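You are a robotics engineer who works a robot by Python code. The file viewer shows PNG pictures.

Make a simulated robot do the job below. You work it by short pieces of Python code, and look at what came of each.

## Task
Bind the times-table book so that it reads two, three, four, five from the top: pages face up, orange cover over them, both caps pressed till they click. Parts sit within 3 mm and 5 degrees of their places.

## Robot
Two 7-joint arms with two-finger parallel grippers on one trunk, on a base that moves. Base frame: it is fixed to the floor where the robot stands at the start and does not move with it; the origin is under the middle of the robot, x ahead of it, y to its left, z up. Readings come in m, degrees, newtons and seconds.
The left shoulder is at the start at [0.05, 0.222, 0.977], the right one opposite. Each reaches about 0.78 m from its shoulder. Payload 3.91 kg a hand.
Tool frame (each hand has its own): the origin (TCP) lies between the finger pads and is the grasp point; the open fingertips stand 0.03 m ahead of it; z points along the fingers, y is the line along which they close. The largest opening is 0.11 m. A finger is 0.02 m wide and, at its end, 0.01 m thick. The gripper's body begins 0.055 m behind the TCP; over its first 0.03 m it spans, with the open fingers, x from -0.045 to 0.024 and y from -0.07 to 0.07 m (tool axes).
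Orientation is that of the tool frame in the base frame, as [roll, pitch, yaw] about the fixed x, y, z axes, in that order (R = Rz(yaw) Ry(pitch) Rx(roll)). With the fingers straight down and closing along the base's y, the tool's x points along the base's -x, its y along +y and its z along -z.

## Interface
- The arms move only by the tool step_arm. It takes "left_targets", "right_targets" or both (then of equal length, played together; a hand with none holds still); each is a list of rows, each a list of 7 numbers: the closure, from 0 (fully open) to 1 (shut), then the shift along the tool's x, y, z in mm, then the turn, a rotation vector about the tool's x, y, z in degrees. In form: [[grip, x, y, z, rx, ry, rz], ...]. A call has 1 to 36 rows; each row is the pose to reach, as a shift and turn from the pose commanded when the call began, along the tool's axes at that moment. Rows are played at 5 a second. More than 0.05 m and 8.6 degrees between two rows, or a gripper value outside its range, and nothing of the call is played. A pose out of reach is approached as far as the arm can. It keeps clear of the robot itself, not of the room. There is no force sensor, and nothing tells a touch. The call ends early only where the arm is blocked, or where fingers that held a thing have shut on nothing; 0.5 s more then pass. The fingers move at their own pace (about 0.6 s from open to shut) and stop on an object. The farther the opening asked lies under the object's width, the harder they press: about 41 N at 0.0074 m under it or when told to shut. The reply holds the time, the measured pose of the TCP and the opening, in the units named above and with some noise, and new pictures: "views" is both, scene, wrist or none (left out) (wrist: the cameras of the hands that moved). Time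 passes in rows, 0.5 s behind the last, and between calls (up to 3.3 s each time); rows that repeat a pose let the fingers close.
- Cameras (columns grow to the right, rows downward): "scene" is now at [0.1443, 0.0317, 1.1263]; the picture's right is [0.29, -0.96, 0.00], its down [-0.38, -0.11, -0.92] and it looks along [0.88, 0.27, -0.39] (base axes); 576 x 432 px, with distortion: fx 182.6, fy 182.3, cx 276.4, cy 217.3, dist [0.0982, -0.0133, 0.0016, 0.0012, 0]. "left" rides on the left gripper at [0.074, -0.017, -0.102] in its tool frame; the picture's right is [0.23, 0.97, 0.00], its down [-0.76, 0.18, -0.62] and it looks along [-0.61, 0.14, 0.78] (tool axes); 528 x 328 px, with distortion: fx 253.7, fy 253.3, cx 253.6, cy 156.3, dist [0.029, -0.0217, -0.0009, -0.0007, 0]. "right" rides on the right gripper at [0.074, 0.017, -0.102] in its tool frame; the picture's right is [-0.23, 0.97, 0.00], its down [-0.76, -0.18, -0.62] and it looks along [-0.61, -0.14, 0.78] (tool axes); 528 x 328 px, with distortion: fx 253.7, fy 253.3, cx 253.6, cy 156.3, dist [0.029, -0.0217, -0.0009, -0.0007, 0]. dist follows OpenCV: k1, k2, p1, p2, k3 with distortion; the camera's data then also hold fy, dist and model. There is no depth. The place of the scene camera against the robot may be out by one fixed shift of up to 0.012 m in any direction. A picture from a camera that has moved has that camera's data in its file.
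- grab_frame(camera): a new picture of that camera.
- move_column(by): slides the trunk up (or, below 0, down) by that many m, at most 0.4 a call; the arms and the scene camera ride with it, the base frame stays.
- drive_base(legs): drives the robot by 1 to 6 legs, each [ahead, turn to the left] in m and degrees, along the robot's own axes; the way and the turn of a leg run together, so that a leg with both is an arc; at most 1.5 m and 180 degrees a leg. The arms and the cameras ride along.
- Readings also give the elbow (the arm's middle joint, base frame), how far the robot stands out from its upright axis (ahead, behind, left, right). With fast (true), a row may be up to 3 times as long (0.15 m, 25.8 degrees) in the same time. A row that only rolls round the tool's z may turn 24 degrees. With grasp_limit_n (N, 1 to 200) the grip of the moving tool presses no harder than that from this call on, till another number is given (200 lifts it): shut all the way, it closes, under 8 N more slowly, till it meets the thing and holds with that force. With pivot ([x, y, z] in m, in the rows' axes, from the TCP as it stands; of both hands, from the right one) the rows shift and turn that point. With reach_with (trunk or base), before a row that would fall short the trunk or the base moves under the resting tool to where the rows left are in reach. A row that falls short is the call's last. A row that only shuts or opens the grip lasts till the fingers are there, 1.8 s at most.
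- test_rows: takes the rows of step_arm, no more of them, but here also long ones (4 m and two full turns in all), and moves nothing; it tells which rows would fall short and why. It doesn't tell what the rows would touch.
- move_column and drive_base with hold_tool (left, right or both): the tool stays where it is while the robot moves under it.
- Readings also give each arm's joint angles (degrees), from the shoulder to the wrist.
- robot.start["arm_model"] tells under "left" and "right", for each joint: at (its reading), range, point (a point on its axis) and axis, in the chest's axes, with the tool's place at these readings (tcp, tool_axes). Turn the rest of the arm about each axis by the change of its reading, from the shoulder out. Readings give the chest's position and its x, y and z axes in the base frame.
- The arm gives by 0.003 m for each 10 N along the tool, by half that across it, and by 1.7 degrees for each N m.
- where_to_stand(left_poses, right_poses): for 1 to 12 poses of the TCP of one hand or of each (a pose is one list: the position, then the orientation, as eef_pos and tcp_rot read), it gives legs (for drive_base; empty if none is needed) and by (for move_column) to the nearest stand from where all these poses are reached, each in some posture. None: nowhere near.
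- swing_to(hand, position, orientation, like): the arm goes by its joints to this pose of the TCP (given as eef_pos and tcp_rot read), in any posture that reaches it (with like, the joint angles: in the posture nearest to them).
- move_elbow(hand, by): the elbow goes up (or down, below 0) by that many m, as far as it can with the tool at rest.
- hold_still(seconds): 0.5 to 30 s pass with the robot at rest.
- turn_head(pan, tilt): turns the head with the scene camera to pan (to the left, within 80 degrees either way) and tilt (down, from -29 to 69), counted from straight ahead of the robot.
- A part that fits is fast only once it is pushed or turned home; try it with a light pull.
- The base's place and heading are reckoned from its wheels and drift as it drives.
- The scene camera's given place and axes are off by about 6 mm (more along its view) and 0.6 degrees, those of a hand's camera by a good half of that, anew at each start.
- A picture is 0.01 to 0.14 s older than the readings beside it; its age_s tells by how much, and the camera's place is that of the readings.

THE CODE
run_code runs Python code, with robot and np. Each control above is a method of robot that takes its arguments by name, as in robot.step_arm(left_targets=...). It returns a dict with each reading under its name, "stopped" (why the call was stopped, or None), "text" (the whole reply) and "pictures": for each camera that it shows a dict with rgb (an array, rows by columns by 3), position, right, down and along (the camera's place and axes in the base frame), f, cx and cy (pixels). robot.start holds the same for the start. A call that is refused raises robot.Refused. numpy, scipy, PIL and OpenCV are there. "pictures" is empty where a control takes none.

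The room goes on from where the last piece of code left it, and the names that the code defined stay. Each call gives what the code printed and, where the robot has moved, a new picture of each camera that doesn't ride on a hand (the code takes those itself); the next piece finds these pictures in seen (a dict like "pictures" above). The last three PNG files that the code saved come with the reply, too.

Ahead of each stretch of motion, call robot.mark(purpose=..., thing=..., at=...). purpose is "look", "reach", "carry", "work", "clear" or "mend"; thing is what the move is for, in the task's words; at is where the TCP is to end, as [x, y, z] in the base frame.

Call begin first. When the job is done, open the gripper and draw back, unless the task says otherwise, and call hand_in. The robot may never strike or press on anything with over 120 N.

Request:
begin()

```text
The code runs in /workdir/runs/start0.
time_s: 0.0
left_eef_pos: [0.4153, 0.3487, 1.0213]
left_tcp_rot: [-180.0, 0.0, 180.0]
left_gripper_width: 0.1098
left_joint angles: [-20.9, 133.4, 32.7, 87.3, 129.9, -95.6, 19.8]
left_elbow: [0.1418, 0.4304, 1.171]
right_eef_pos: [0.4317, 0.0089, 1.1073]
right_tcp_rot: [-180.0, 0.0, -180.0]
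right_gripper_width: 0.1102
right_joint angles: [129.2, -0.7, -88.2, 49.2, -58.9, 115.2, -122.3]
right_elbow: [0.2795, -0.1984, 1.1678]
trunk travel left (down, up): [-0.219, 0.263]
robot x, y, heading: [0.0015, 0.0011, 0.2]
stands out: [0.478, 0.293, 0.503, 0.293]
chest position: [0.0007, -0.0006, 0.9773]
chest axes: [[1.0, 0.0, 0.0], [0.0, 1.0, 0.0], [0.0, 0.0, 1.0]]
head pan, tilt: [16.9, 23.3]
at 0 s; pictures: scene
```

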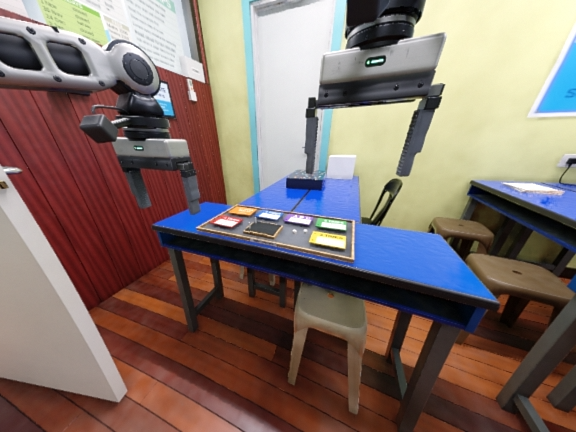

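```python
import numpy as np, cv2, json
from PIL import Image
print(robot.start.keys())
print(robot.start['text'] if 'text' in robot.start else '')
print(robot.start['arm_model'])
fr={}
for c in ['scene','left','right']:
    r=robot.grab_frame(camera=c)
    p=r['pictures'][c]; fr[c]=p
    print(c,{k:v for k,v in p.items() if k!='rgb'})
im=Image.fromarray(fr['scene']['rgb']); im.crop((180,180,380,280)).resize((1400,700),Image.LANCZOS).save('a.png')
Image.fromarray(fr['left']['rgb']).resize((1056,656),Image.LANCZOS).save('l.png')
Image.fromarray(fr['right']['rgb']).resize((1056,656),Image.LANCZOS).save('r.png')
```

```text
dict_keys(['stopped', 'text', 'time_s', 'left_eef_pos', 'left_tcp_rot', 'left_gripper_width', 'left_joint angles', 'left_elbow', 'right_eef_pos', 'right_tcp_rot', 'right_gripper_width', 'right_joint angles', 'right_elbow', 'trunk travel left (down, up)', 'robot x, y, heading', 'stands out', 'chest position', 'chest axes', 'head pan, tilt', 'pictures', 'arm_model'])
time_s: 0.0
left_eef_pos: [0.4153, 0.3487, 1.0213]
left_tcp_rot: [-180.0, 0.0, 180.0]
left_gripper_width: 0.1098
left_joint angles: [-20.9, 133.4, 32.7, 87.3, 129.9, -95.6, 19.8]
left_elbow: [0.1418, 0.4304, 1.171]
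right_eef_pos: [0.4317, 0.0089, 1.1073]
right_tcp_rot: [-180.0, 0.0, -180.0]
right_gripper_width: 0.1102
right_joint angles: [129.2, -0.7, -88.2, 49.2, -58.9, 115.2, -122.3]
right_elbow: [0.2795, -0.1984, 1.1678]
trunk travel left (down, up): [-0.219, 0.263]
robot x, y, heading: [0.0015, 0.0011, 0.2]
stands out: [0.478, 0.293, 0.503, 0.293]
chest position: [0.0007, -0.0006, 0.9773]
chest axes: [[1.0, 0.0, 0.0], [0.0, 1.0, 0.0], [0.0, 0.0, 1.0]]
head pan, tilt: [16.9, 23.3]
{'left': {'at': [-20.91, 133.44, 32.72, 87.29, 129.88, -95.55, 19.78], 'range': [[-66.0, 170.0], [-23.0, 147.0], [-147.0, 147.0], [2.0, 144.0], [-164.0, 164.0], [-115.0, 115.0], [-172.0, 172.0]], 'point': [[0.05, 0.1578, 0.0], [0.05, 0.2222, 0.0], [0.0719, 0.2871, 0.0573], [0.1415, 0.4309, 0.1925], [0.2319, 0.4147, 0.2142], [0.4153, 0.3487, 0.2331], [0.4153, 0.3487, 0.1781]], 'axis': [[0.0, -1.0, 0.0], [0.9342, 0.0, -0.3569], [-0.2454, -0.7261, -0.6423], [0.287, 0.5785, -0.7636], [-0.9366, 0.3369, -0.0968], [-0.3384, -0.941, -0.0003], [-0.0001, -0.0003, 1.0]], 'slides': [False, False, False, False, False, False, False], 'tcp': [0.4153, 0.3488, 0.0431], 'tool_axes': [[-1.0, 0.0001, -0.0001], [0.0001, 1.0, 0.0003], [0.0001, 0.0003, -1.0]]}, 'right': {'at': [129.21, -0.72, -88.2, 49.23, -58.86, 115.16, -122.29], 'range': [[-66.0, 170.0], [-23.0, 147.0], [-147.0, 147.0], [2.0, 144.0], [-164.0, 164.0], [-115.0, 115.0], [-172.0, 172.0]], 'point': [[0.05, -0.1578, 0.0], [0.05, -0.2222, 0.0], [0.1192, -0.2211, 0.0564], [0.28, -0.1985, 0.1885], [0.3366, -0.1409, 0.237], [0.4313, 0.009, 0.3203], [0.4313, 0.009, 0.2653]], 'axis': [[0.0, -1.0, 0.0], [0.6322, 0.0, -0.7748], [0.7747, 0.0126, 0.6322], [-0.6316, -0.0314, 0.7747], [0.4835, 0.7651, 0.4252], [-0.8453, 0.5342, 0.0], [0.0, 0.0001, -1.0]], 'slides': [False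, False, False, False, False, False, False], 'tcp': [0.4313, 0.009, 0.1303], 'tool_axes': [[-1.0, -0.0001, 0.0], [-0.0001, 1.0, 0.0001], [0.0, 0.0001, -1.0]]}}
scene {'position': array([0.1443, 0.0317, 1.1263]), 'right': array([ 0.2902, -0.957 ,  0.    ]), 'down': array([-0.3779, -0.1146, -0.9187]), 'along': array([ 0.8792,  0.2666, -0.3949]), 'f': 182.6, 'cx': 276.4, 'cy': 217.3, 'fy': 182.3, 'dist': array([ 0.0982, -0.0133,  0.0016,  0.0012,  0.    ]), 'model': 'radial', 'age_s': 0.11}
left {'position': array([0.3426, 0.3322, 1.1221]), 'right': array([-2.275e-01,  9.738e-01,  1.000e-04]), 'down': array([0.7613, 0.1779, 0.6235]), 'along': array([ 0.6071,  0.142 , -0.7818]), 'f': 253.7, 'cx': 253.6, 'cy': 156.3, 'fy': 253.3, 'dist': array([ 0.029 , -0.0217, -0.0009, -0.0007,  0.    ]), 'model': 'radial', 'age_s': 0.091}
right {'position': array([0.3578, 0.0265, 1.2107]), 'right': array([2.278e-01, 9.738e-01, 5.000e-04]), 'down': array([ 0.7614, -0.1784,  0.6232]), 'along': array([ 0.6069, -0.1416, -0.7821]), 'f': 253.7, 'cx': 253.6, 'cy': 156.3, 'fy': 253.3, 'dist': array([ 0.029 , -0.0217, -0.0009, -0.0007,  0.    ]), 'model': 'radial', 'age_s': 0.088}
at 0 s; pictures: a.png, l.png, r.png
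```

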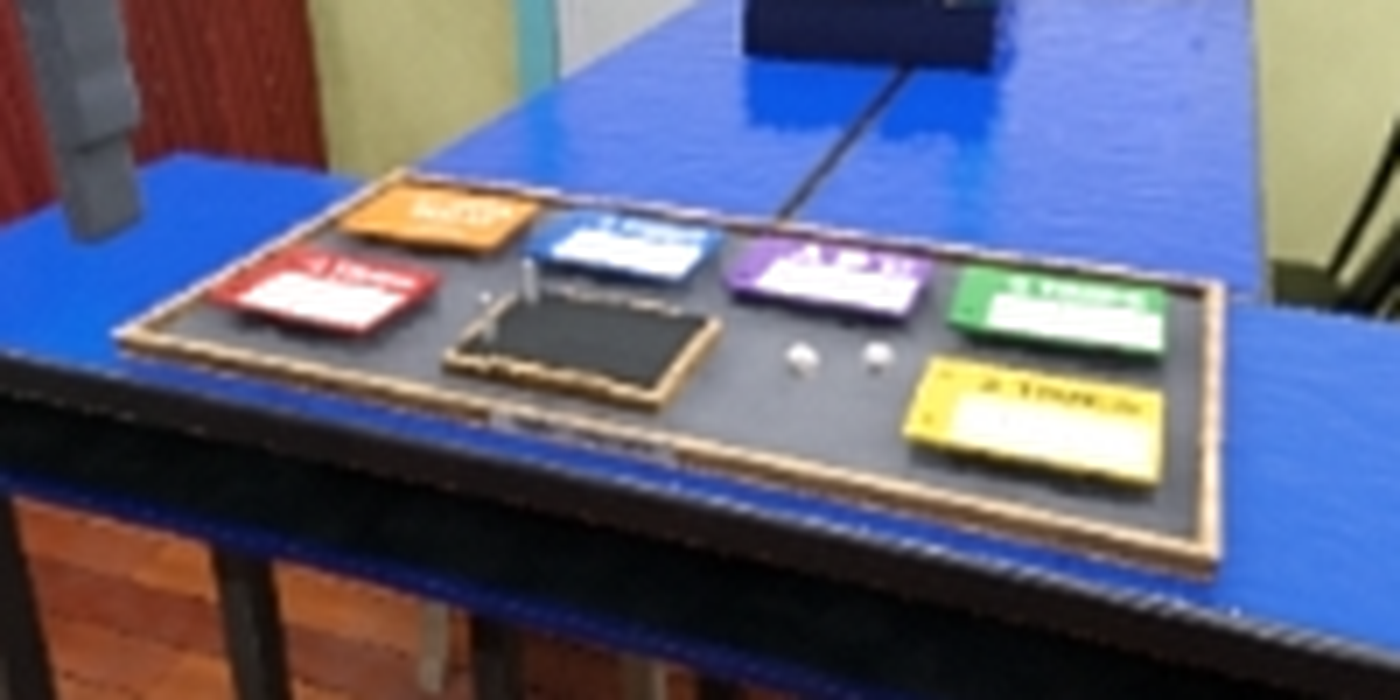

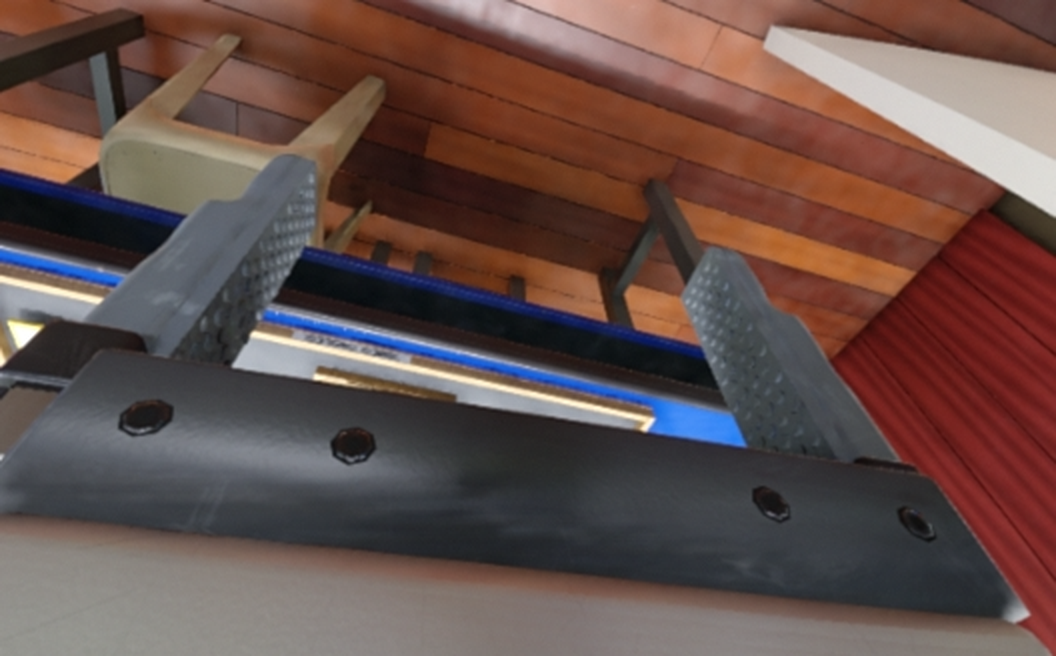

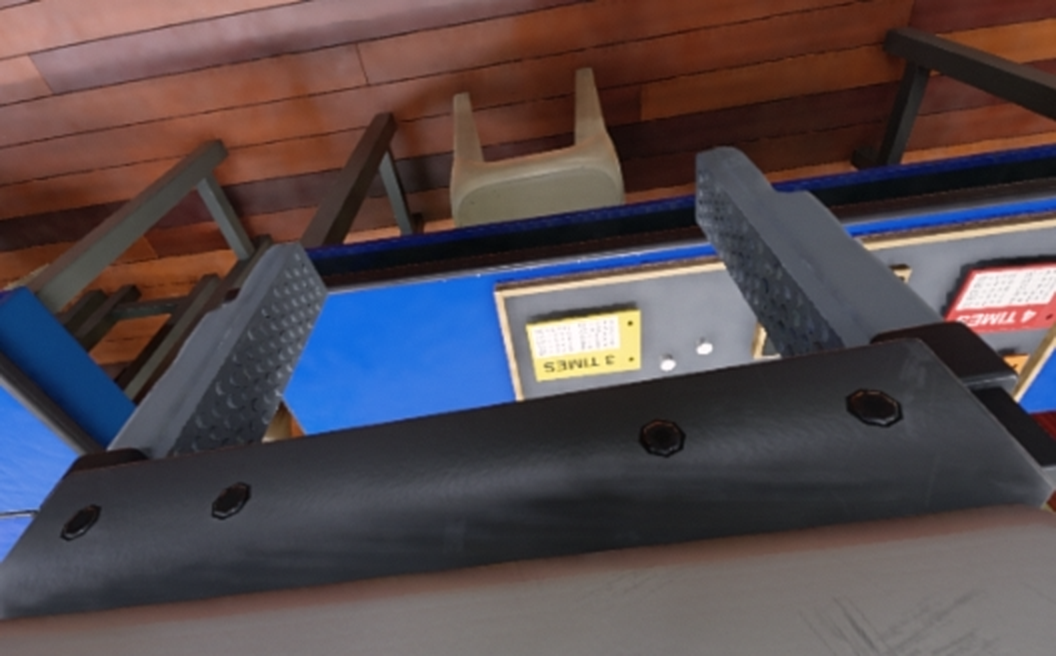

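```python
from scipy.spatial.transform import Rotation as Rot
def KD(p):
    return np.array([[p['f'],0,p['cx']],[0,p.get('fy',p['f']),p['cy']],[0,0,1.]]), np.array(p['dist'],float)
def Rc(p):
    M=np.array([p['right'],p['down'],p['along']],float).T
    U,S,Vt=np.linalg.svd(M); return U@Vt
def ray(p,uv):
    K,D=KD(p)
    n=cv2.undistortPointsIter(np.array([[uv]],float),K,D,None,None,(3,100,1e-10))[0,0]
    d=Rc(p)@np.array([n[0],n[1],1]); return np.array(p['position'],float),d/np.linalg.norm(d)
def hit(p,uv,z):
    o,d=ray(p,uv); return o+d*(z-o[2])/d[2]
def proj(p,X):
    K,D=KD(p); X=np.atleast_2d(np.array(X,float))
    Y=(X-p['position'])@Rc(p)
    x=Y[:,0]/Y[:,2]; y=Y[:,1]/Y[:,2]; r2=x*x+y*y
    k=1+D[0]*r2+D[1]*r2*r2+D[4]*r2**3
    xd=x*k+2*D[2]*x*y+D[3]*(r2+2*x*x); yd=y*k+D[2]*(r2+2*y*y)+2*D[3]*x*y
    return np.stack([K[0,0]*xd+K[0,2],K[1,1]*yd+K[1,2]],1)
def tri(obs):
    A=np.zeros((3,3));b=np.zeros(3);R=[]
    for p,uv in obs:
        o,d=ray(p,uv);M=np.eye(3)-np.outer(d,d);A+=M;b+=M@o;R.append((o,M))
    X=np.linalg.solve(A,b); return X,[round(float(np.linalg.norm(M@(X-o))*1000),2) for o,M in R]
def ortho(p,x0,x1,y0,y1,z,s):
    # picture: up = +x, right = -y ; s m per px
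    xs=np.arange(x1,x0,-s); ys=np.arange(y1,y0,-s)
    Y,X=np.meshgrid(ys,xs); P=np.stack([X.ravel(),Y.ravel(),np.full(X.size,z)],1)
    uv=proj(p,P).astype(np.float32)
    return cv2.remap(p['rgb'],uv[:,0].reshape(X.shape),uv[:,1].reshape(X.shape),cv2.INTER_CUBIC)
def crop(p,box,k,name):
    Image.fromarray(p['rgb']).crop(box).resize(((box[2]-box[0])*k,(box[3]-box[1])*k),Image.BICUBIC).save(name)
np.set_printoptions(precision=4,suppress=True,linewidth=160)
S=lambda x,y:(180+x/7-.5,180+y/7-.5)
H=lambda x,y:(x/2-.5,y/2-.5)
print(tri([(fr['scene'],S(1217,553)),(fr['right'],H(497,292))]))
print(tri([(fr['scene'],S(118,333)),(fr['left'],H(654,420))]))
print(tri([(fr['scene'],S(802,355)),(fr['right'],H(704,348))]))
print(tri([(fr['scene'],S(878,353)),(fr['right'],H(668,365))]))
print(tri([(fr['scene'],S(1160,480)),(fr['right'],H(527,325))]))
for z in [0.75,0.78]:
  print(z)
  for n,uv in dict(FL=S(118,333),FR=S(1217,553),BL=S(400,172),BR=S(1222,283),deskFL=(152,226),deskFR=(499,303),deskBR=(444,235),bind=S(585,345),orange=S(440,215)).items():
    print(n,hit(fr['scene'],uv,z))
for uv in [(291,385),(354,413),(118,404),(127,392),(192,332)]: print(hit(fr['scene'],uv,0))
```

```text
(array([ 0.6495, -0.0529,  0.7965]), [0.23, 0.23])
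(array([0.7382, 0.5841, 0.7622]), [6.58, 6.58])
(array([0.7757, 0.1505, 0.7965]), [0.28, 0.28])
(array([0.7961, 0.1114, 0.7938]), [0.04, 0.04])
(array([ 0.6966, -0.0321,  0.7993]), [0.04, 0.04])
0.75
FL [0.768  0.6035 0.75  ]
FR [ 0.7206 -0.0646  0.75  ]
BL [1.1108 0.5844 0.75  ]
BR [ 1.0629 -0.0927  0.75  ]
deskFL [0.7233 0.7986 0.75  ]
deskFR [ 0.6443 -0.3671  0.75  ]
deskBR [ 1.007  -0.4138  0.75  ]
bind [0.8377 0.3053 0.75  ]
orange [1.0241 0.502  0.75  ]
0.78
FL [0.7182 0.5579 0.78  ]
FR [ 0.6747 -0.0569  0.78  ]
BL [1.0338 0.5403 0.78  ]
BR [ 0.9897 -0.0828  0.78  ]
deskFL [0.6771 0.7375 0.78  ]
deskFR [ 0.6044 -0.3353  0.78  ]
deskBR [ 0.9382 -0.3783  0.78  ]
bind [0.7824 0.2835 0.78  ]
orange [0.9539 0.4645 0.78  ]
[0.6917 0.1242 0.    ]
[ 0.686  -0.1558  0.    ]
[0.4237 0.8582 0.    ]
[0.4638 0.8621 0.    ]
[0.7711 0.7708 0.    ]
at 0 s; pictures: none, as the robot has not moved
```

```python
est={}
for n,uv in dict(orange=S(440,213),blue=S(625,243),purple=S(830,275),green=S(1060,305),red=S(322,287),yellow=S(1040,415),bind=S(585,340),cap1=S(802,355),cap2=S(878,353)).items():
    est[n]=hit(fr['scene'],uv,0.795); print(n,est[n])
for uv in [(0,378),(60,392)]: print('door',hit(fr['scene'],uv,0))
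def P(n,z): return [float(est[n][0]),float(est[n][1]),z,180,0,86]
L=[P(n,z) for n in ['orange','blue','red','bind'] for z in (0.81,0.93)]
R_=[P(n,z) for n in ['green','yellow','cap1','bind'] for z in (0.81,0.93)]
r=robot.where_to_stand(left_poses=L,right_poses=R_); print(r['text'])
r=robot.where_to_stand(left_poses=[P(n,z) for n in ['orange','red','bind','green','yellow'] for z in (0.81,0.93)]); print(r['text'])
Image.fromarray(ortho(fr['scene'],0.5,1.15,-0.45,0.85,0.785,0.001)).save('a.png')
```

```text
orange [0.9225 0.4476 0.795 ]
blue [0.9072 0.3011 0.795 ]
purple [0.894  0.1571 0.795 ]
green [0.8898 0.0161 0.795 ]
red [0.7832 0.4588 0.795 ]
yellow [0.7491 0.0219 0.795 ]
bind [0.7608 0.2749 0.795 ]
cap1 [0.7787 0.1514 0.795 ]
cap2 [0.7937 0.111  0.795 ]
door [0.3616 1.5112 0.    ]
door [0.392  1.1609 0.    ]
legs: [[0.0, 39.8], [0.5858, 0.0], [0.0, -54.8]]
by: 0.1
legs: [[0.0, 26.6], [0.3354, 0.0], [0.0, -86.6]]
by: 0.0
at 0 s; pictures: scene, a.png
```

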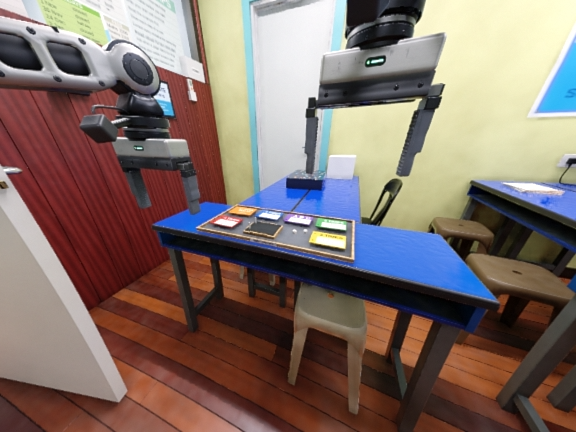

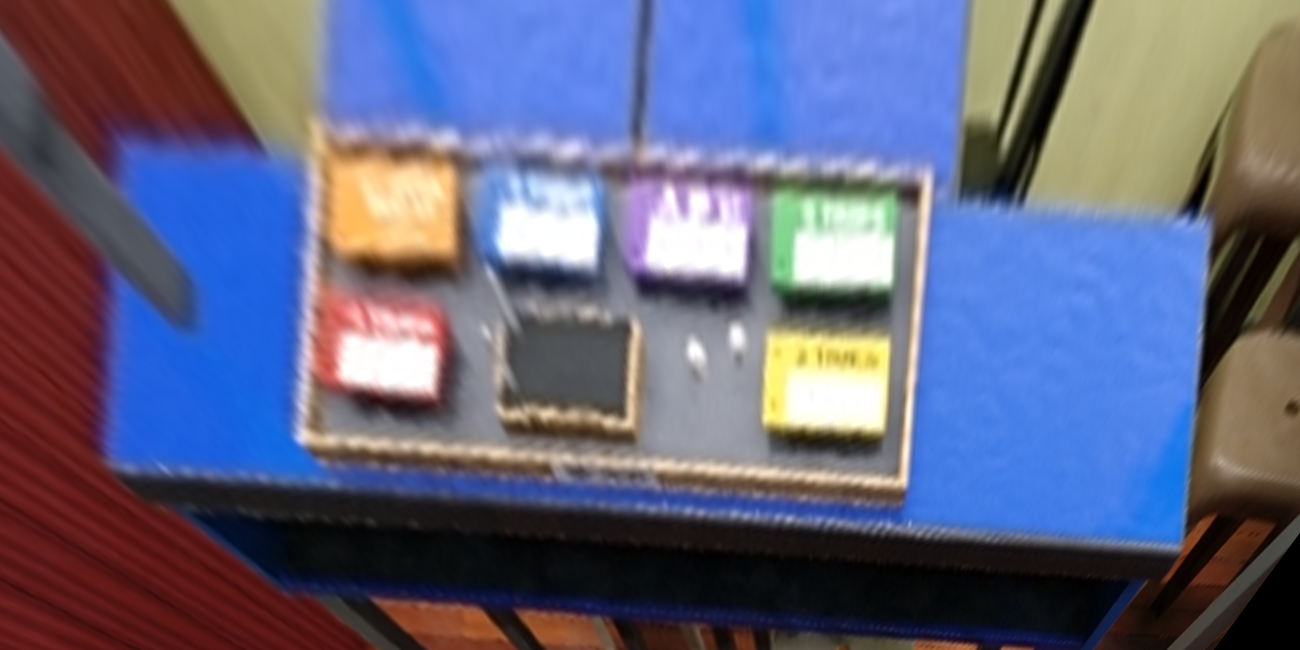

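```python
from scipy.optimize import least_squares
AM=robot.start['arm_model']
def fk(h,q,allp=False):
    m=AM[h]; R=np.eye(3); t=np.zeros(3); pts=[]
    for i in range(7):
        a=np.array(m['axis'][i]);a/=np.linalg.norm(a);p=np.array(m['point'][i])
        pts.append(R@p+t)
        Ri=cv2.Rodrigues(a*np.radians(q[i]-m['at'][i]))[0]
        t=t+R@(p-Ri@p); R=R@Ri
    T=R@np.array(m['tcp'])+t; Q=R@np.array(m['tool_axes']).T
    return (T,Q,pts) if allp else (T,Q)
def E(r): return Rot.from_euler('xyz',r,degrees=True).as_matrix()
def ik(h,p,R,q0,w=0.0003):
    lo,hi=np.array(AM[h]['range']).T
    q0=np.clip(q0,lo+1,hi-1)
    def f(q):
        T,Q=fk(h,q); return np.r_[(T-p)*100,Rot.from_matrix(Q@R.T).as_rotvec()*30,(q-q0)*w]
    s=least_squares(f,q0,bounds=(lo,hi)); return s.x,np.linalg.norm(s.fun[:3])*10,np.degrees(np.linalg.norm(s.fun[3:6])/30)
for st in [(0.37,0.26,-3.5,0.977),(0.40,0.26,-3.5,0.977),(0.40,0.26,-3.5,1.06)]:
    print(st); Rb=E([0,0,st[2]]); c=np.array([st[0],st[1],st[3]])
    for h,ns in [('left',['red','bind','blue','orange']),('right',['green','yellow','cap1','bind'])]:
        for n in ns:
            p=np.array(P(n,0.82)[:3]); q,e,a=ik(h,Rb.T@(p-c),Rb.T@E([180,0,86]),np.array(AM[h]['at']))
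            print(' ',h,n,q.round(0),round(e,1),round(a,1))
```

```text
(0.37, 0.26, -3.5, 0.977)
  left red [-47. 135.  43. 114. 112. -67. -38.] 0.0 0.0
  left bind [-66. 147.  71. 115. 106. -72. -13.] 45.2 5.2
  left blue [-66. 147.  65.  94. 109. -70. -36.] 72.6 8.3
  left orange [-66. 147.  56.  77. 115. -75. -56.] 6.1 0.7
  right green [ 107.   34. -112.   76.  -73.   82.  -51.] 0.0 0.0
  right yellow [ 113.   53. -111.  116.  -79.   82.  -30.] 0.0 0.0
  right cap1 [ 115.   26. -114.  104.  -70.   73.  -19.] 0.0 0.0
  right bind [ 122.    2. -119.   94.  -56.   64.  -14.] 0.0 0.0
(0.4, 0.26, -3.5, 0.977)
  left red [-44. 132.  41. 121. 111. -67. -34.] 0.0 0.0
  left bind [-66. 147.  73. 120. 105. -72.  -8.] 41.2 4.8
  left blue [-66. 147.  66.  97. 108. -71. -32.] 60.4 7.0
  left orange [-60. 147.  49.  84. 119. -71. -53.] 0.0 0.0
  right green [ 109.   39. -113.   86.  -74.   81.  -46.] 0.0 0.0
  right yellow [ 114.   57. -110.  123.  -80.   83.  -27.] 0.0 0.0
  right cap1 [ 117.   28. -114.  111.  -71.   72.  -14.] 0.0 0.0
  right bind [ 130.   -1. -124.  101.  -49.   56.  -13.] 0.0 0.0
(0.4, 0.26, -3.5, 1.06)
  left red [-55. 136.  36. 121.  99. -55. -29.] 0.0 0.0
  left bind [-66. 147.  58. 123.  98. -58.  -8.] 62.3 6.5
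  left blue [-66. 147.  54. 102. 106. -57. -31.] 80.9 8.3
  left orange [-66. 147.  43.  87. 115. -59. -51.] 10.8 1.1
  right green [  99.   38. -114.   86.  -81.   73.  -45.] 0.0 0.0
  right yellow [  99.   57. -111.  122.  -93.   76.  -24.] 0.0 0.0
  right cap1 [  98.   30. -109.  111.  -89.   74.  -10.] 0.0 0.0
  right bind [ 102.    6. -111.  100.  -81.   68.    1.] 0.0 0.0
at 0 s; pictures: none, as the robot has not moved
```

```python
print(hit(fr['left'],H(771,27),0),hit(fr['left'],H(765,48),0))
print('stool',hit(fr['right'],H(585,68),0),hit(fr['right'],H(460,93),0),hit(fr['right'],H(620,175),0.45))
door=np.array([0.45,0.86])
_,_,lp=fk('left',AM['left']['at'],True)
out=[]
for th in range(0,41,5):
  for x in np.arange(0.32,0.43,0.02):
    for y in np.arange(0.18,0.38,0.02):
        Rb=E([0,0,th])[:2,:2]; c=np.array([x,y]); sh=c+Rb@[0.05,-0.222]
        dmax=np.linalg.norm(np.array([0.925,0.465])-sh); dmin=min(np.linalg.norm(np.array(t)-sh) for t in [(0.75,0.035),(0.78,0.15),(0.735,0.325)])
        e=c+Rb@lp[3][:2]; w=c+Rb@lp[5][:2]
        cl=min(np.linalg.norm(e+(w-e)*t-door)-(0.075+0.04*t) for t in np.linspace(0,1,11))
        stool=np.linalg.norm(c-[0.68,0.124])-0.293
        lh=np.linalg.norm(w-[0.785,0.50])
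        if dmax<0.555 and cl>0.04 and stool>0.03: out.append((th,round(x,2),round(y,2),round(dmax,3),round(dmin,3),round(cl,3),round(stool,3),round(lh,3)))
for o in out: print(*o)
```

```text
[0.4063 0.8703 0.    ] [0.442  0.8786 0.    ]
stool [ 0.6651  0.1282 -0.    ] [ 0.6523 -0.1533  0.    ] [0.717  0.1232 0.45  ]
at 0 s; pictures: none, as the robot has not moved
```

```python
door=np.array([0.44,0.86])
out=[]
for th in range(-15,41,5):
  for x in np.arange(0.30,0.47,0.02):
    for y in np.arange(0.18,0.44,0.02):
        Rb=E([0,0,th])[:2,:2]; c=np.array([x,y]); sh=c+Rb@[0.05,-0.222]
        dmax=np.linalg.norm(np.array([0.925,0.465])-sh); dmin=min(np.linalg.norm(np.array(t)-sh) for t in [(0.75,0.035),(0.78,0.15),(0.735,0.325)])
        e=c+Rb@lp[3][:2]; w=c+Rb@lp[5][:2]
        cl=min(np.linalg.norm(e+(w-e)*t-door)-(0.075+0.04*t) for t in np.linspace(0,1,11))
        stool=np.linalg.norm(c-[0.665,0.126])-0.293
        lh=np.linalg.norm(w-[0.785,0.50])
        if dmax<0.575 and stool>0.02: out.append((th,round(x,2),round(y,2),round(dmax,3),round(dmin,3),round(cl,3),round(stool,3),round(lh,3)))
out.sort(key=lambda o:-o[5])
for o in out[:25]: print(*o)
rng=np.random.default_rng(0)
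st=(0.37,0.26,-3.5,0.977);Rb=E([0,0,st[2]]); c=np.array([st[0],st[1],st[3]])
for n in ['red','bind','blue','orange']:
    for q0 in [[100,40,-100,100,110,-80,-30],[100,40,110,100,70,80,-30],[60,50,-50,100,110,-80,-30]]:
        p=np.array(P(n,0.82)[:3]); q,e,a=ik('left',Rb.T@(p-c),Rb.T@E([180,0,86]),np.array(q0,float))
        print(n,q.round(0),round(e,1),round(a,1),fk('left',q,True)[2][3])
```

```text
-15 0.46 0.38 0.568 0.321 0.211 0.033 0.199
-15 0.46 0.4 0.557 0.322 0.205 0.049 0.211
-15 0.46 0.42 0.547 0.313 0.2 0.065 0.224
-15 0.44 0.4 0.574 0.34 0.186 0.062 0.195
-15 0.44 0.42 0.564 0.332 0.18 0.077 0.209
-10 0.46 0.38 0.551 0.303 0.173 0.033 0.209
-10 0.46 0.4 0.54 0.305 0.167 0.049 0.224
-10 0.46 0.42 0.53 0.296 0.163 0.065 0.24
-10 0.44 0.38 0.568 0.322 0.154 0.046 0.196
-10 0.44 0.4 0.557 0.323 0.147 0.062 0.212
-10 0.44 0.42 0.547 0.314 0.143 0.077 0.228
-5 0.46 0.38 0.534 0.286 0.133 0.033 0.225
-10 0.42 0.4 0.574 0.34 0.128 0.075 0.201
-5 0.46 0.4 0.523 0.287 0.128 0.049 0.242
-5 0.46 0.42 0.512 0.277 0.125 0.065 0.26
-10 0.42 0.42 0.564 0.332 0.123 0.09 0.218
-5 0.44 0.36 0.562 0.297 0.122 0.032 0.198
-5 0.44 0.38 0.55 0.304 0.114 0.046 0.215
-5 0.44 0.4 0.539 0.304 0.109 0.062 0.233
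-5 0.44 0.42 0.529 0.295 0.105 0.077 0.252
-5 0.42 0.38 0.567 0.322 0.096 0.06 0.207
0 0.46 0.38 0.516 0.27 0.094 0.033 0.246
-5 0.42 0.4 0.556 0.322 0.089 0.075 0.226
0 0.46 0.4 0.505 0.269 0.089 0.049 0.265
0 0.46 0.42 0.493 0.258 0.087 0.065 0.283
red [ 106.   55. -103.  114.   98.  -87.  -33.] 0.0 0.0 [0.2293 0.4559 0.0474]
red [138. -23. 147. 108.  52.  58.  40.] 45.2 5.4 [0.2488 0.1158 0.1953]
red [  73.   53.  -62.  114.   86. -107.  -32.] 0.0 0.0 [ 0.2383  0.4485 -0.0482]
bind [ 106.   22. -102.  105.  103.  -81.  -10.] 0.0 0.0 [0.3232 0.3169 0.0732]
bind [ 94. -23. 147.   2.  38. 109. 112.] 150.3 17.0 [0.3286 0.1158 0.005 ]
bind [  81.   21.  -74.  105.   85. -104.   -8.] 0.0 0.0 [ 0.3318  0.3128 -0.0371]
blue [ 101.   16. -103.   68.  104.  -85.  -40.] 0.0 0.0 [0.3369 0.2842 0.0531]
blue [107. -23. 147.  30.  39.  88.  94.] 52.5 6.3 [0.3215 0.1158 0.063 ]
blue [  86.   16.  -76.   68.   82. -100.  -39.] 0.0 0.0 [ 0.3415  0.2838 -0.0155]
orange [ 102.   35. -104.   74.  102.  -86.  -53.] 0.0 0.0 [0.2989 0.3791 0.0492]
orange [123. -23. 145.  74.  46.  66.  64.] 0.0 0.0 [0.2923 0.1163 0.1381]
orange [  83.   35.  -72.   74.   81. -102.  -53.] 0.0 0.0 [ 0.3038  0.3771 -0.0238]
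at 0 s; pictures: none, as the robot has not moved
```

```python
def rel(p0,R0,p,R,g):
    return [float(g)]+[float(v) for v in R0.T@(np.array(p)-p0)*1000]+[float(v) for v in Rot.from_matrix(R0.T@R).as_rotvec(degrees=True)]
p0=np.array(robot.start['left_eef_pos']);R0=E(robot.start['left_tcp_rot'])
for st in [(0.29,0.07,-45),(0.32,0.08,-35),(0.33,0.06,-25)]:
    Rb=E([0,0,st[2]]); c=np.array([st[0],st[1],0]); rows=[]; q=np.array(AM['left']['at'])
    print(st)
    for n in ['green','bind','red','bind','yellow','bind','blue','orange','bind','cap1']:
        for z in (0.9,0.815,0.9):
            p=np.array(P(n,z)[:3])+[0,0.015,0]
            rows.append(rel(p0,R0,Rb.T@(p-c),Rb.T@E([180,0,86]),0))
        q,e,a=ik('left',Rb.T@(p-c-[0,0,0.977+0.08]),Rb.T@E([180,0,86]),q)
        print('  ',n,q.round(0),round(e,1),fk('left',q,True)[2][3])
    try:
        r=robot.test_rows(left_targets=rows); print(r['text'])
    except robot.Refused as e: print('ref',e)
```

```text
(0.29, 0.07, -45)
   green [-44. 123.  31.  91. 114. -73. -31.] 0.0 [0.1824 0.465  0.1117]
   bind [ -60.   54.   82.  127.   86. -114.  -48.] 0.0 [-0.0866  0.474  -0.0832]
   red [ -66.   46.   95.   98.   75. -114.  -89.] 0.0 [-0.1282  0.4485 -0.0775]
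   bind [ -64.   54.   84.  127.   87. -112.  -48.] 0.0 [-0.0912  0.4749 -0.072 ]
   yellow [-66. 106.  70. 124.  97. -89.  -0.] 0.0 [0.1423 0.5039 0.0338]
   bind [ -66.   54.   85.  127.   88. -110.  -48.] 0.0 [-0.0936  0.4752 -0.0657]
   blue [ -66.   75.   79.   90.   84. -103.  -65.] 0.0 [-0.0032  0.5144 -0.0276]
   orange [ -66.   72.   86.   64.   75. -104.  -94.] 0.0 [-0.0148  0.5118 -0.0303]
   bind [ -66.   54.   85.  127.   88. -110.  -48.] 0.0 [-0.0932  0.4752 -0.0668]
   cap1 [ -66.   78.   76.  127.   92. -101.  -23.] 0.0 [ 0.0135  0.5175 -0.0214]
every row is in reach
(0.32, 0.08, -35)
   green [-54. 139.  40.  88. 119. -70. -29.] 0.0 [0.2486 0.4067 0.1245]
   bind [ 10. 142. -40. 131. 126. -46. -57.] 0.0 [0.0258 0.4157 0.2257]
   red [ 27. 138. -69. 107. 129. -55. -94.] 0.0 [-0.0372  0.4368  0.188 ]
   bind [  6. 145. -40. 131. 131. -42. -61.] 0.0 [0.0389 0.4014 0.2382]
   yellow [-34. 147.  27. 120. 124. -52. -10.] 0.0 [0.2087 0.3768 0.1997]
   bind [ 11. 141. -40. 131. 125. -47. -56.] 0.0 [0.0226 0.4193 0.2222]
   blue [-10. 127. -22.  94. 130. -60. -70.] 0.0 [0.0981 0.4648 0.1668]
   orange [  1. 119. -40.  74. 132. -67. -95.] 0.0 [0.0637 0.4886 0.1335]
   bind [  6. 145. -40. 131. 131. -42. -61.] 0.0 [0.0387 0.4016 0.2381]
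   cap1 [-14. 147.  -9. 126. 134. -42. -40.] 0.0 [0.128  0.3869 0.2362]
every row is in reach
(0.33, 0.06, -25)
   green [-65. 147.  56.  81. 115. -75. -31.] 0.0 [0.2888 0.3705 0.0998]
   bind [-60.  83.  69. 127.  93. -99. -38.] 0.0 [ 0.0396  0.52   -0.0143]
   red [ -63.   67.   79.  104.   83. -107.  -78.] 0.0 [-0.0343  0.5043 -0.0477]
   bind [-66.  84.  74. 127.  93. -99. -38.] 0.0 [ 0.039   0.5201 -0.0108]
   yellow [-66. 137.  68. 115. 104. -78.  -1.] 0.0 [0.2642 0.4106 0.0873]
   bind [-65.  84.  73. 127.  93. -99. -38.] 0.0 [ 0.0391  0.5201 -0.0114]
   blue [-66. 102.  67.  89.  95. -91. -58.] 0.0 [0.128  0.5089 0.0264]
   orange [-64.  96.  67.  69.  91. -94. -85.] 0.0 [0.0961 0.5166 0.0139]
   bind [-62.  83.  71. 127.  93. -99. -38.] 0.0 [ 0.0394  0.52   -0.013 ]
   cap1 [-66. 110.  69. 122.  98. -88. -19.] 0.0 [0.1627 0.4951 0.0426]
left hand would fall short: row 7, 9, 10 (row 7: joint 1, 6 at its end (1 is at the shoulder); short by 0.113 m and 0.0 degrees; another posture of the arm reaches the last pose; with reach_with the robot looks for a place from which the rows are in reach)
at 0 s; pictures: scene
```

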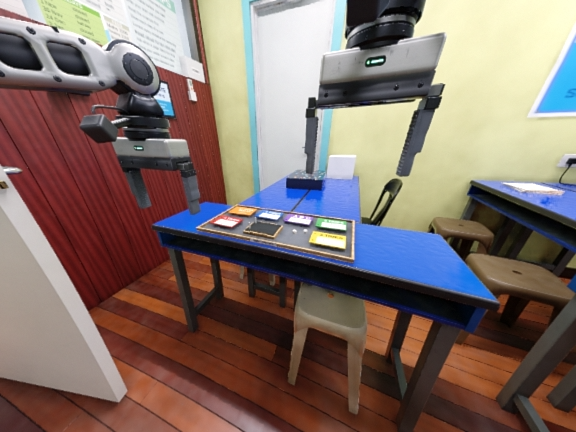

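```python
robot.mark(purpose="look",thing="times-table book parts on the tray",at=[0.4153,0.3487,1.0213])
r=robot.turn_head(pan=45,tilt=42); print(r['text'])
sc1=r['pictures']['scene']; print({k:v for k,v in sc1.items() if k!='rgb'})
im=cv2.resize(sc1['rgb'],None,fx=2,fy=2,interpolation=cv2.INTER_CUBIC)
for st,col in [((0.29,0.08,-43),(255,255,0)),((0.32,0.08,-36),(0,255,0)),((0.31,0.13,-45),(0,255,255))]:
    Rb=E([0,0,st[2]]); c=np.array([st[0],st[1],0])
    for n in est:
        uv=proj(sc1,Rb.T@(est[n]-c))[0]*2
        cv2.circle(im,(int(uv[0]),int(uv[1])),4,col,-1); cv2.putText(im,n,(int(uv[0]),int(uv[1])),0,0.45,col,1)
Image.fromarray(im).save('a.png')
```

```text
time_s: 1.3
left_eef_pos: [0.4153, 0.3487, 1.0213]
left_tcp_rot: [-180.0, 0.0, 180.0]
left_gripper_width: 0.1098
left_joint angles: [-20.9, 133.4, 32.7, 87.3, 129.9, -95.6, 19.8]
left_elbow: [0.1418, 0.4304, 1.171]
right_eef_pos: [0.4317, 0.0089, 1.1073]
right_tcp_rot: [-180.0, 0.0, -180.0]
right_gripper_width: 0.1102
right_joint angles: [129.2, -0.7, -88.2, 49.2, -58.9, 115.2, -122.3]
right_elbow: [0.2805, -0.1971, 1.1664]
trunk travel left (down, up): [-0.219, 0.263]
robot x, y, heading: [0.0015, 0.0011, 0.2]
stands out: [0.478, 0.293, 0.503, 0.293]
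chest position: [0.0007, -0.0006, 0.9773]
chest axes: [[1.0, 0.0, 0.0], [0.0, 1.0, 0.0], [0.0, 0.0, 1.0]]
head pan, tilt: [45.0, 42.0]
{'position': array([0.1084, 0.0686, 1.0924]), 'right': array([ 0.7077, -0.7066,  0.    ]), 'down': array([-0.4725, -0.4732, -0.7435]), 'along': array([ 0.5253,  0.5262, -0.6687]), 'f': 182.6, 'cx': 276.4, 'cy': 217.3, 'fy': 182.3, 'dist': array([ 0.0982, -0.0133,  0.0016,  0.0012,  0.    ]), 'model': 'radial', 'age_s': 0.105}
at 1 s; pictures: scene, a.png
```

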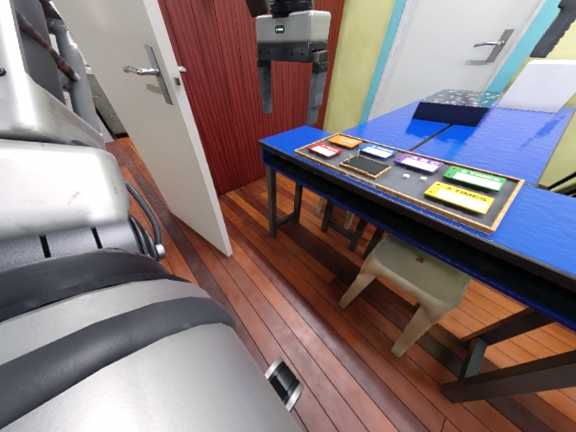

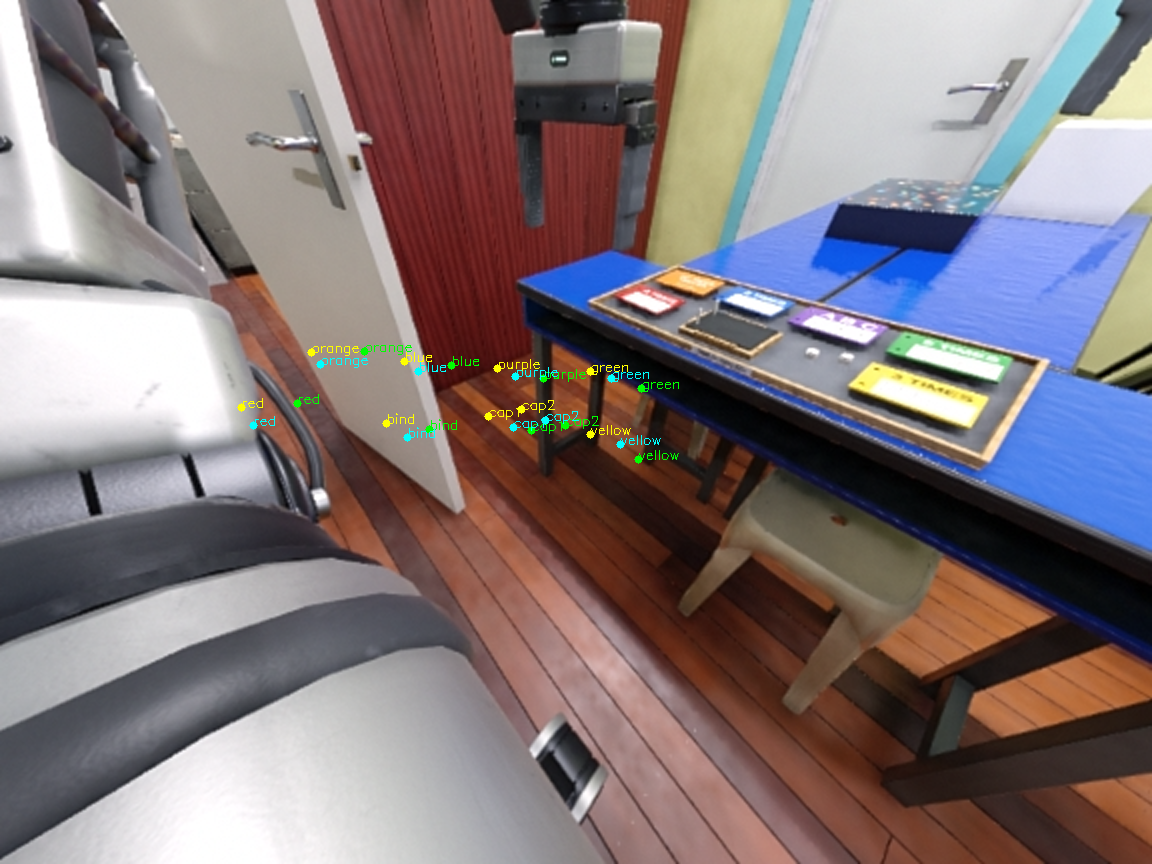

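```python
print('wheel',hit(sc1,(302,386),0.05),hit(sc1,(280,357),0.05))
def ikm(h,p,R,q0):
    lo,hi=np.array(AM[h]['range']).T
    def f(q):
        T,Q=fk(h,q); m=np.minimum(q-lo,hi-q)
        return np.r_[(T-p)*300,Rot.from_matrix(Q@R.T).as_rotvec()*100,0.05*np.exp(-m/15)]
    s=least_squares(f,np.clip(q0,lo+1,hi-1),bounds=(lo,hi),max_nfev=300); q=s.x
    return q,np.linalg.norm(s.fun[:3])/0.3,np.minimum(q-lo,hi-q).min()
for st in [(0.32,0.0,-40),(0.305,0.06,-40),(0.32,0.0,-35)]:
    Rb=E([0,0,st[2]]); c=np.array([st[0],st[1],0]); rows=[]
    print(st)
    for n in ['green','bind','red','bind','yellow','bind','blue','orange','bind','cap1']:
        for z in (0.9,0.81,0.9):
            p=np.array(P(n,z)[:3])+[0,0.015,0]
            rows.append(rel(p0,R0,Rb.T@(p-c),Rb.T@E([180,0,86]),0))
    for n in ['green','bind','red','yellow','orange','cap2']:
        p=np.array(P(n,0.81)[:3])+[0,0.015,0]
        q,e,a=ikm('left',Rb.T@(p-c-[0,0,0.977]),Rb.T@E([180,0,86]),np.array(AM['left']['at']))
        print('  ',n,q.round(0),round(e,1),round(a))
    print(robot.test_rows(left_targets=rows)['text'])
```

```text
wheel [0.2749 0.089  0.05  ] [0.2754 0.2138 0.05  ]
(0.32, 0.0, -40)
   green [-37. 119.  25. 101. 110. -71. -31.] 0.0 28
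   bind [ -62.   48.   84.  126.   83. -113.  -60.] 0.0 2
   red [ -62.   47.   94.   91.   70. -114. -101.] 0.0 1
   yellow [-20. 110.  18. 133. 102. -75.  -6.] 0.0 11
   orange [ -48.   73.   76.   58.   65. -106. -105.] 0.0 9
   cap2 [ -44.   78.   55.  128.   89. -103.  -26.] 0.0 12
every row is in reach
(0.305, 0.06, -40)
   green [-49. 130.  33.  91. 116. -69. -31.] 0.0 17
   bind [ -58.   58.   76.  129.   85. -111.  -47.] 0.0 4
   red [ -61.   49.   89.  100.   74. -114.  -88.] 0.0 1
   yellow [-39. 123.  35. 124. 106. -69.  -3.] 0.0 20
   orange [ -47.   74.   70.   67.   71. -105.  -93.] 0.0 10
   cap2 [-11. 108.   6. 123. 102. -76. -20.] 0.0 21
every row is in reach
(0.32, 0.0, -35)
   green [-46. 127.  32.  96. 114. -69. -33.] 0.0 20
   bind [ -59.   56.   78.  125.   84. -112.  -57.] 0.0 3
   red [ -60.   53.   88.   92.   72. -113.  -97.] 0.0 2
   yellow [-34. 118.  31. 129. 104. -71.  -7.] 0.0 15
   orange [ -41.   80.   62.   57.   72. -102. -102.] 0.0 13
   cap2 [-23.  89.  28. 125.  92. -95. -25.] 0.0 19
left hand would fall short: row 4, 6, 7, 8, 9, 10, 12, 13, 16, 18, 19, 25, 27, 28 (row 4: joint 1, 6 at its end (1 is at the shoulder); short by 0.081 m and 0.0 degrees; another posture of the arm reaches the last pose; with reach_with the robot looks for a place from which the rows are in reach)
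at 1 s; pictures: scene
```

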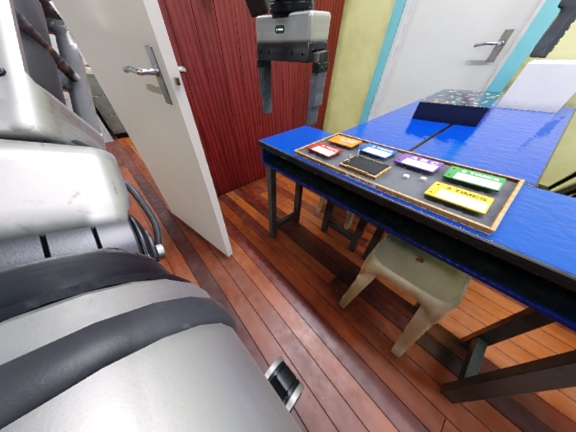

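```python
crop(sc1,(240,330,340,430),9,'a.png')
print(hit(sc1,(342,306),0),hit(sc1,(397,355),0))
for z in [0.05,0.1,0.15,0.2]:
    print(z,[hit(sc1,uv,z)[:2] for uv in [(302,385),(280,357),(290,410),(265,374)]])
```

```text
[0.6973 0.1316 0.    ] [ 0.6853 -0.1489  0.    ]
0.05 [array([0.2771, 0.0907]), array([0.2754, 0.2138]), array([0.1933, 0.082 ]), array([0.1912, 0.2208])]
0.1 [array([0.2691, 0.0896]), array([0.2674, 0.2069]), array([0.1892, 0.0814]), array([0.1873, 0.2135])]
0.15 [array([0.261 , 0.0886]), array([0.2594, 0.1999]), array([0.1851, 0.0807]), array([0.1833, 0.2062])]
0.2 [array([0.2529, 0.0875]), array([0.2514, 0.1929]), array([0.1811, 0.0801]), array([0.1793, 0.1989])]
at 1 s; pictures: a.png
```

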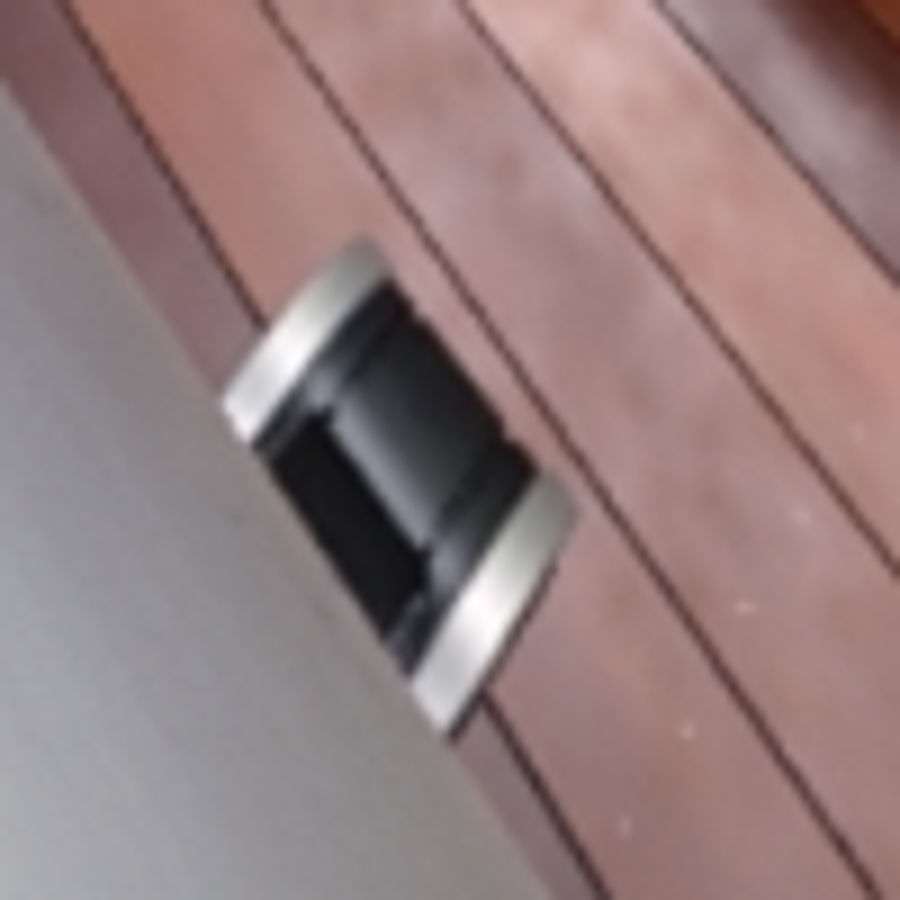

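```python
views=[]   # left hand camera pictures with the tool pose
scenes=[]
def keep(r,tag):
    p=dict(r['pictures']['left']); p['T']=np.array(last['left_eef_pos']); p['rpy']=np.array(last['left_tcp_rot']); p['R']=E(p['rpy']); p['w']=last['left_gripper_width']; p['tag']=tag
    views.append(p); return p
def brief(r):
    print('t',r['time_s'],'stop',r['stopped'],'pos',r['left_eef_pos'],'rot',r['left_tcp_rot'],'w',r['left_gripper_width'],'\n q',r['left_joint angles'],'elbow',r['left_elbow'],'chest',r['chest position'])
robot.mark(purpose="reach",thing="five-times page",at=[0.825,0.025,1.02])
last=robot.drive_base(legs=[[0,13.6],[0.292,0],[0,-58.8]]); print(last['text'])
sc2=robot.grab_frame(camera='scene')['pictures']['scene']; scenes.append(sc2)
r=robot.grab_frame(camera='left'); print(r.keys(), r['text']); v=keep(r,'arrive')
Image.fromarray(v['rgb']).resize((1584,984),Image.BICUBIC).save('l.png')
crop(sc2,(90,140,370,270),5,'a.png')
Image.fromarray(ortho(sc2,0.62,1.05,-0.12,0.62,0.795,0.0005)).save('b.png')
```

```text
time_s: 6.8
left_eef_pos: [0.8277, 0.0303, 1.0223]
left_tcp_rot: [-179.9, -0.1, 136.2]
left_gripper_width: 0.1098
left_joint angles: [-20.8, 133.4, 32.7, 87.4, 129.9, -95.6, 19.8]
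left_elbow: [0.6876, 0.2793, 1.1681]
right_eef_pos: [0.6048, -0.2255, 1.1078]
right_tcp_rot: [179.9, 0.1, 136.3]
right_gripper_width: 0.1102
right_joint angles: [129.2, -0.7, -88.1, 49.4, -58.9, 115.1, -122.2]
right_elbow: [0.3529, -0.2737, 1.1676]
trunk travel left (down, up): [-0.219, 0.263]
robot x, y, heading: [0.2896, 0.0658, -43.7]
stands out: [0.478, 0.293, 0.503, 0.293]
chest position: [0.2868, 0.0655, 0.9774]
chest axes: [[0.723, -0.6909, 0.0001], [0.6909, 0.723, -0.0002], [0.0001, 0.0002, 1.0]]
head pan, tilt: [45.1, 42.0]
dict_keys(['stopped', 'text', 'taken', 'pictures']) taken
at 7 s; pictures: scene, l.png, a.png, b.png
```

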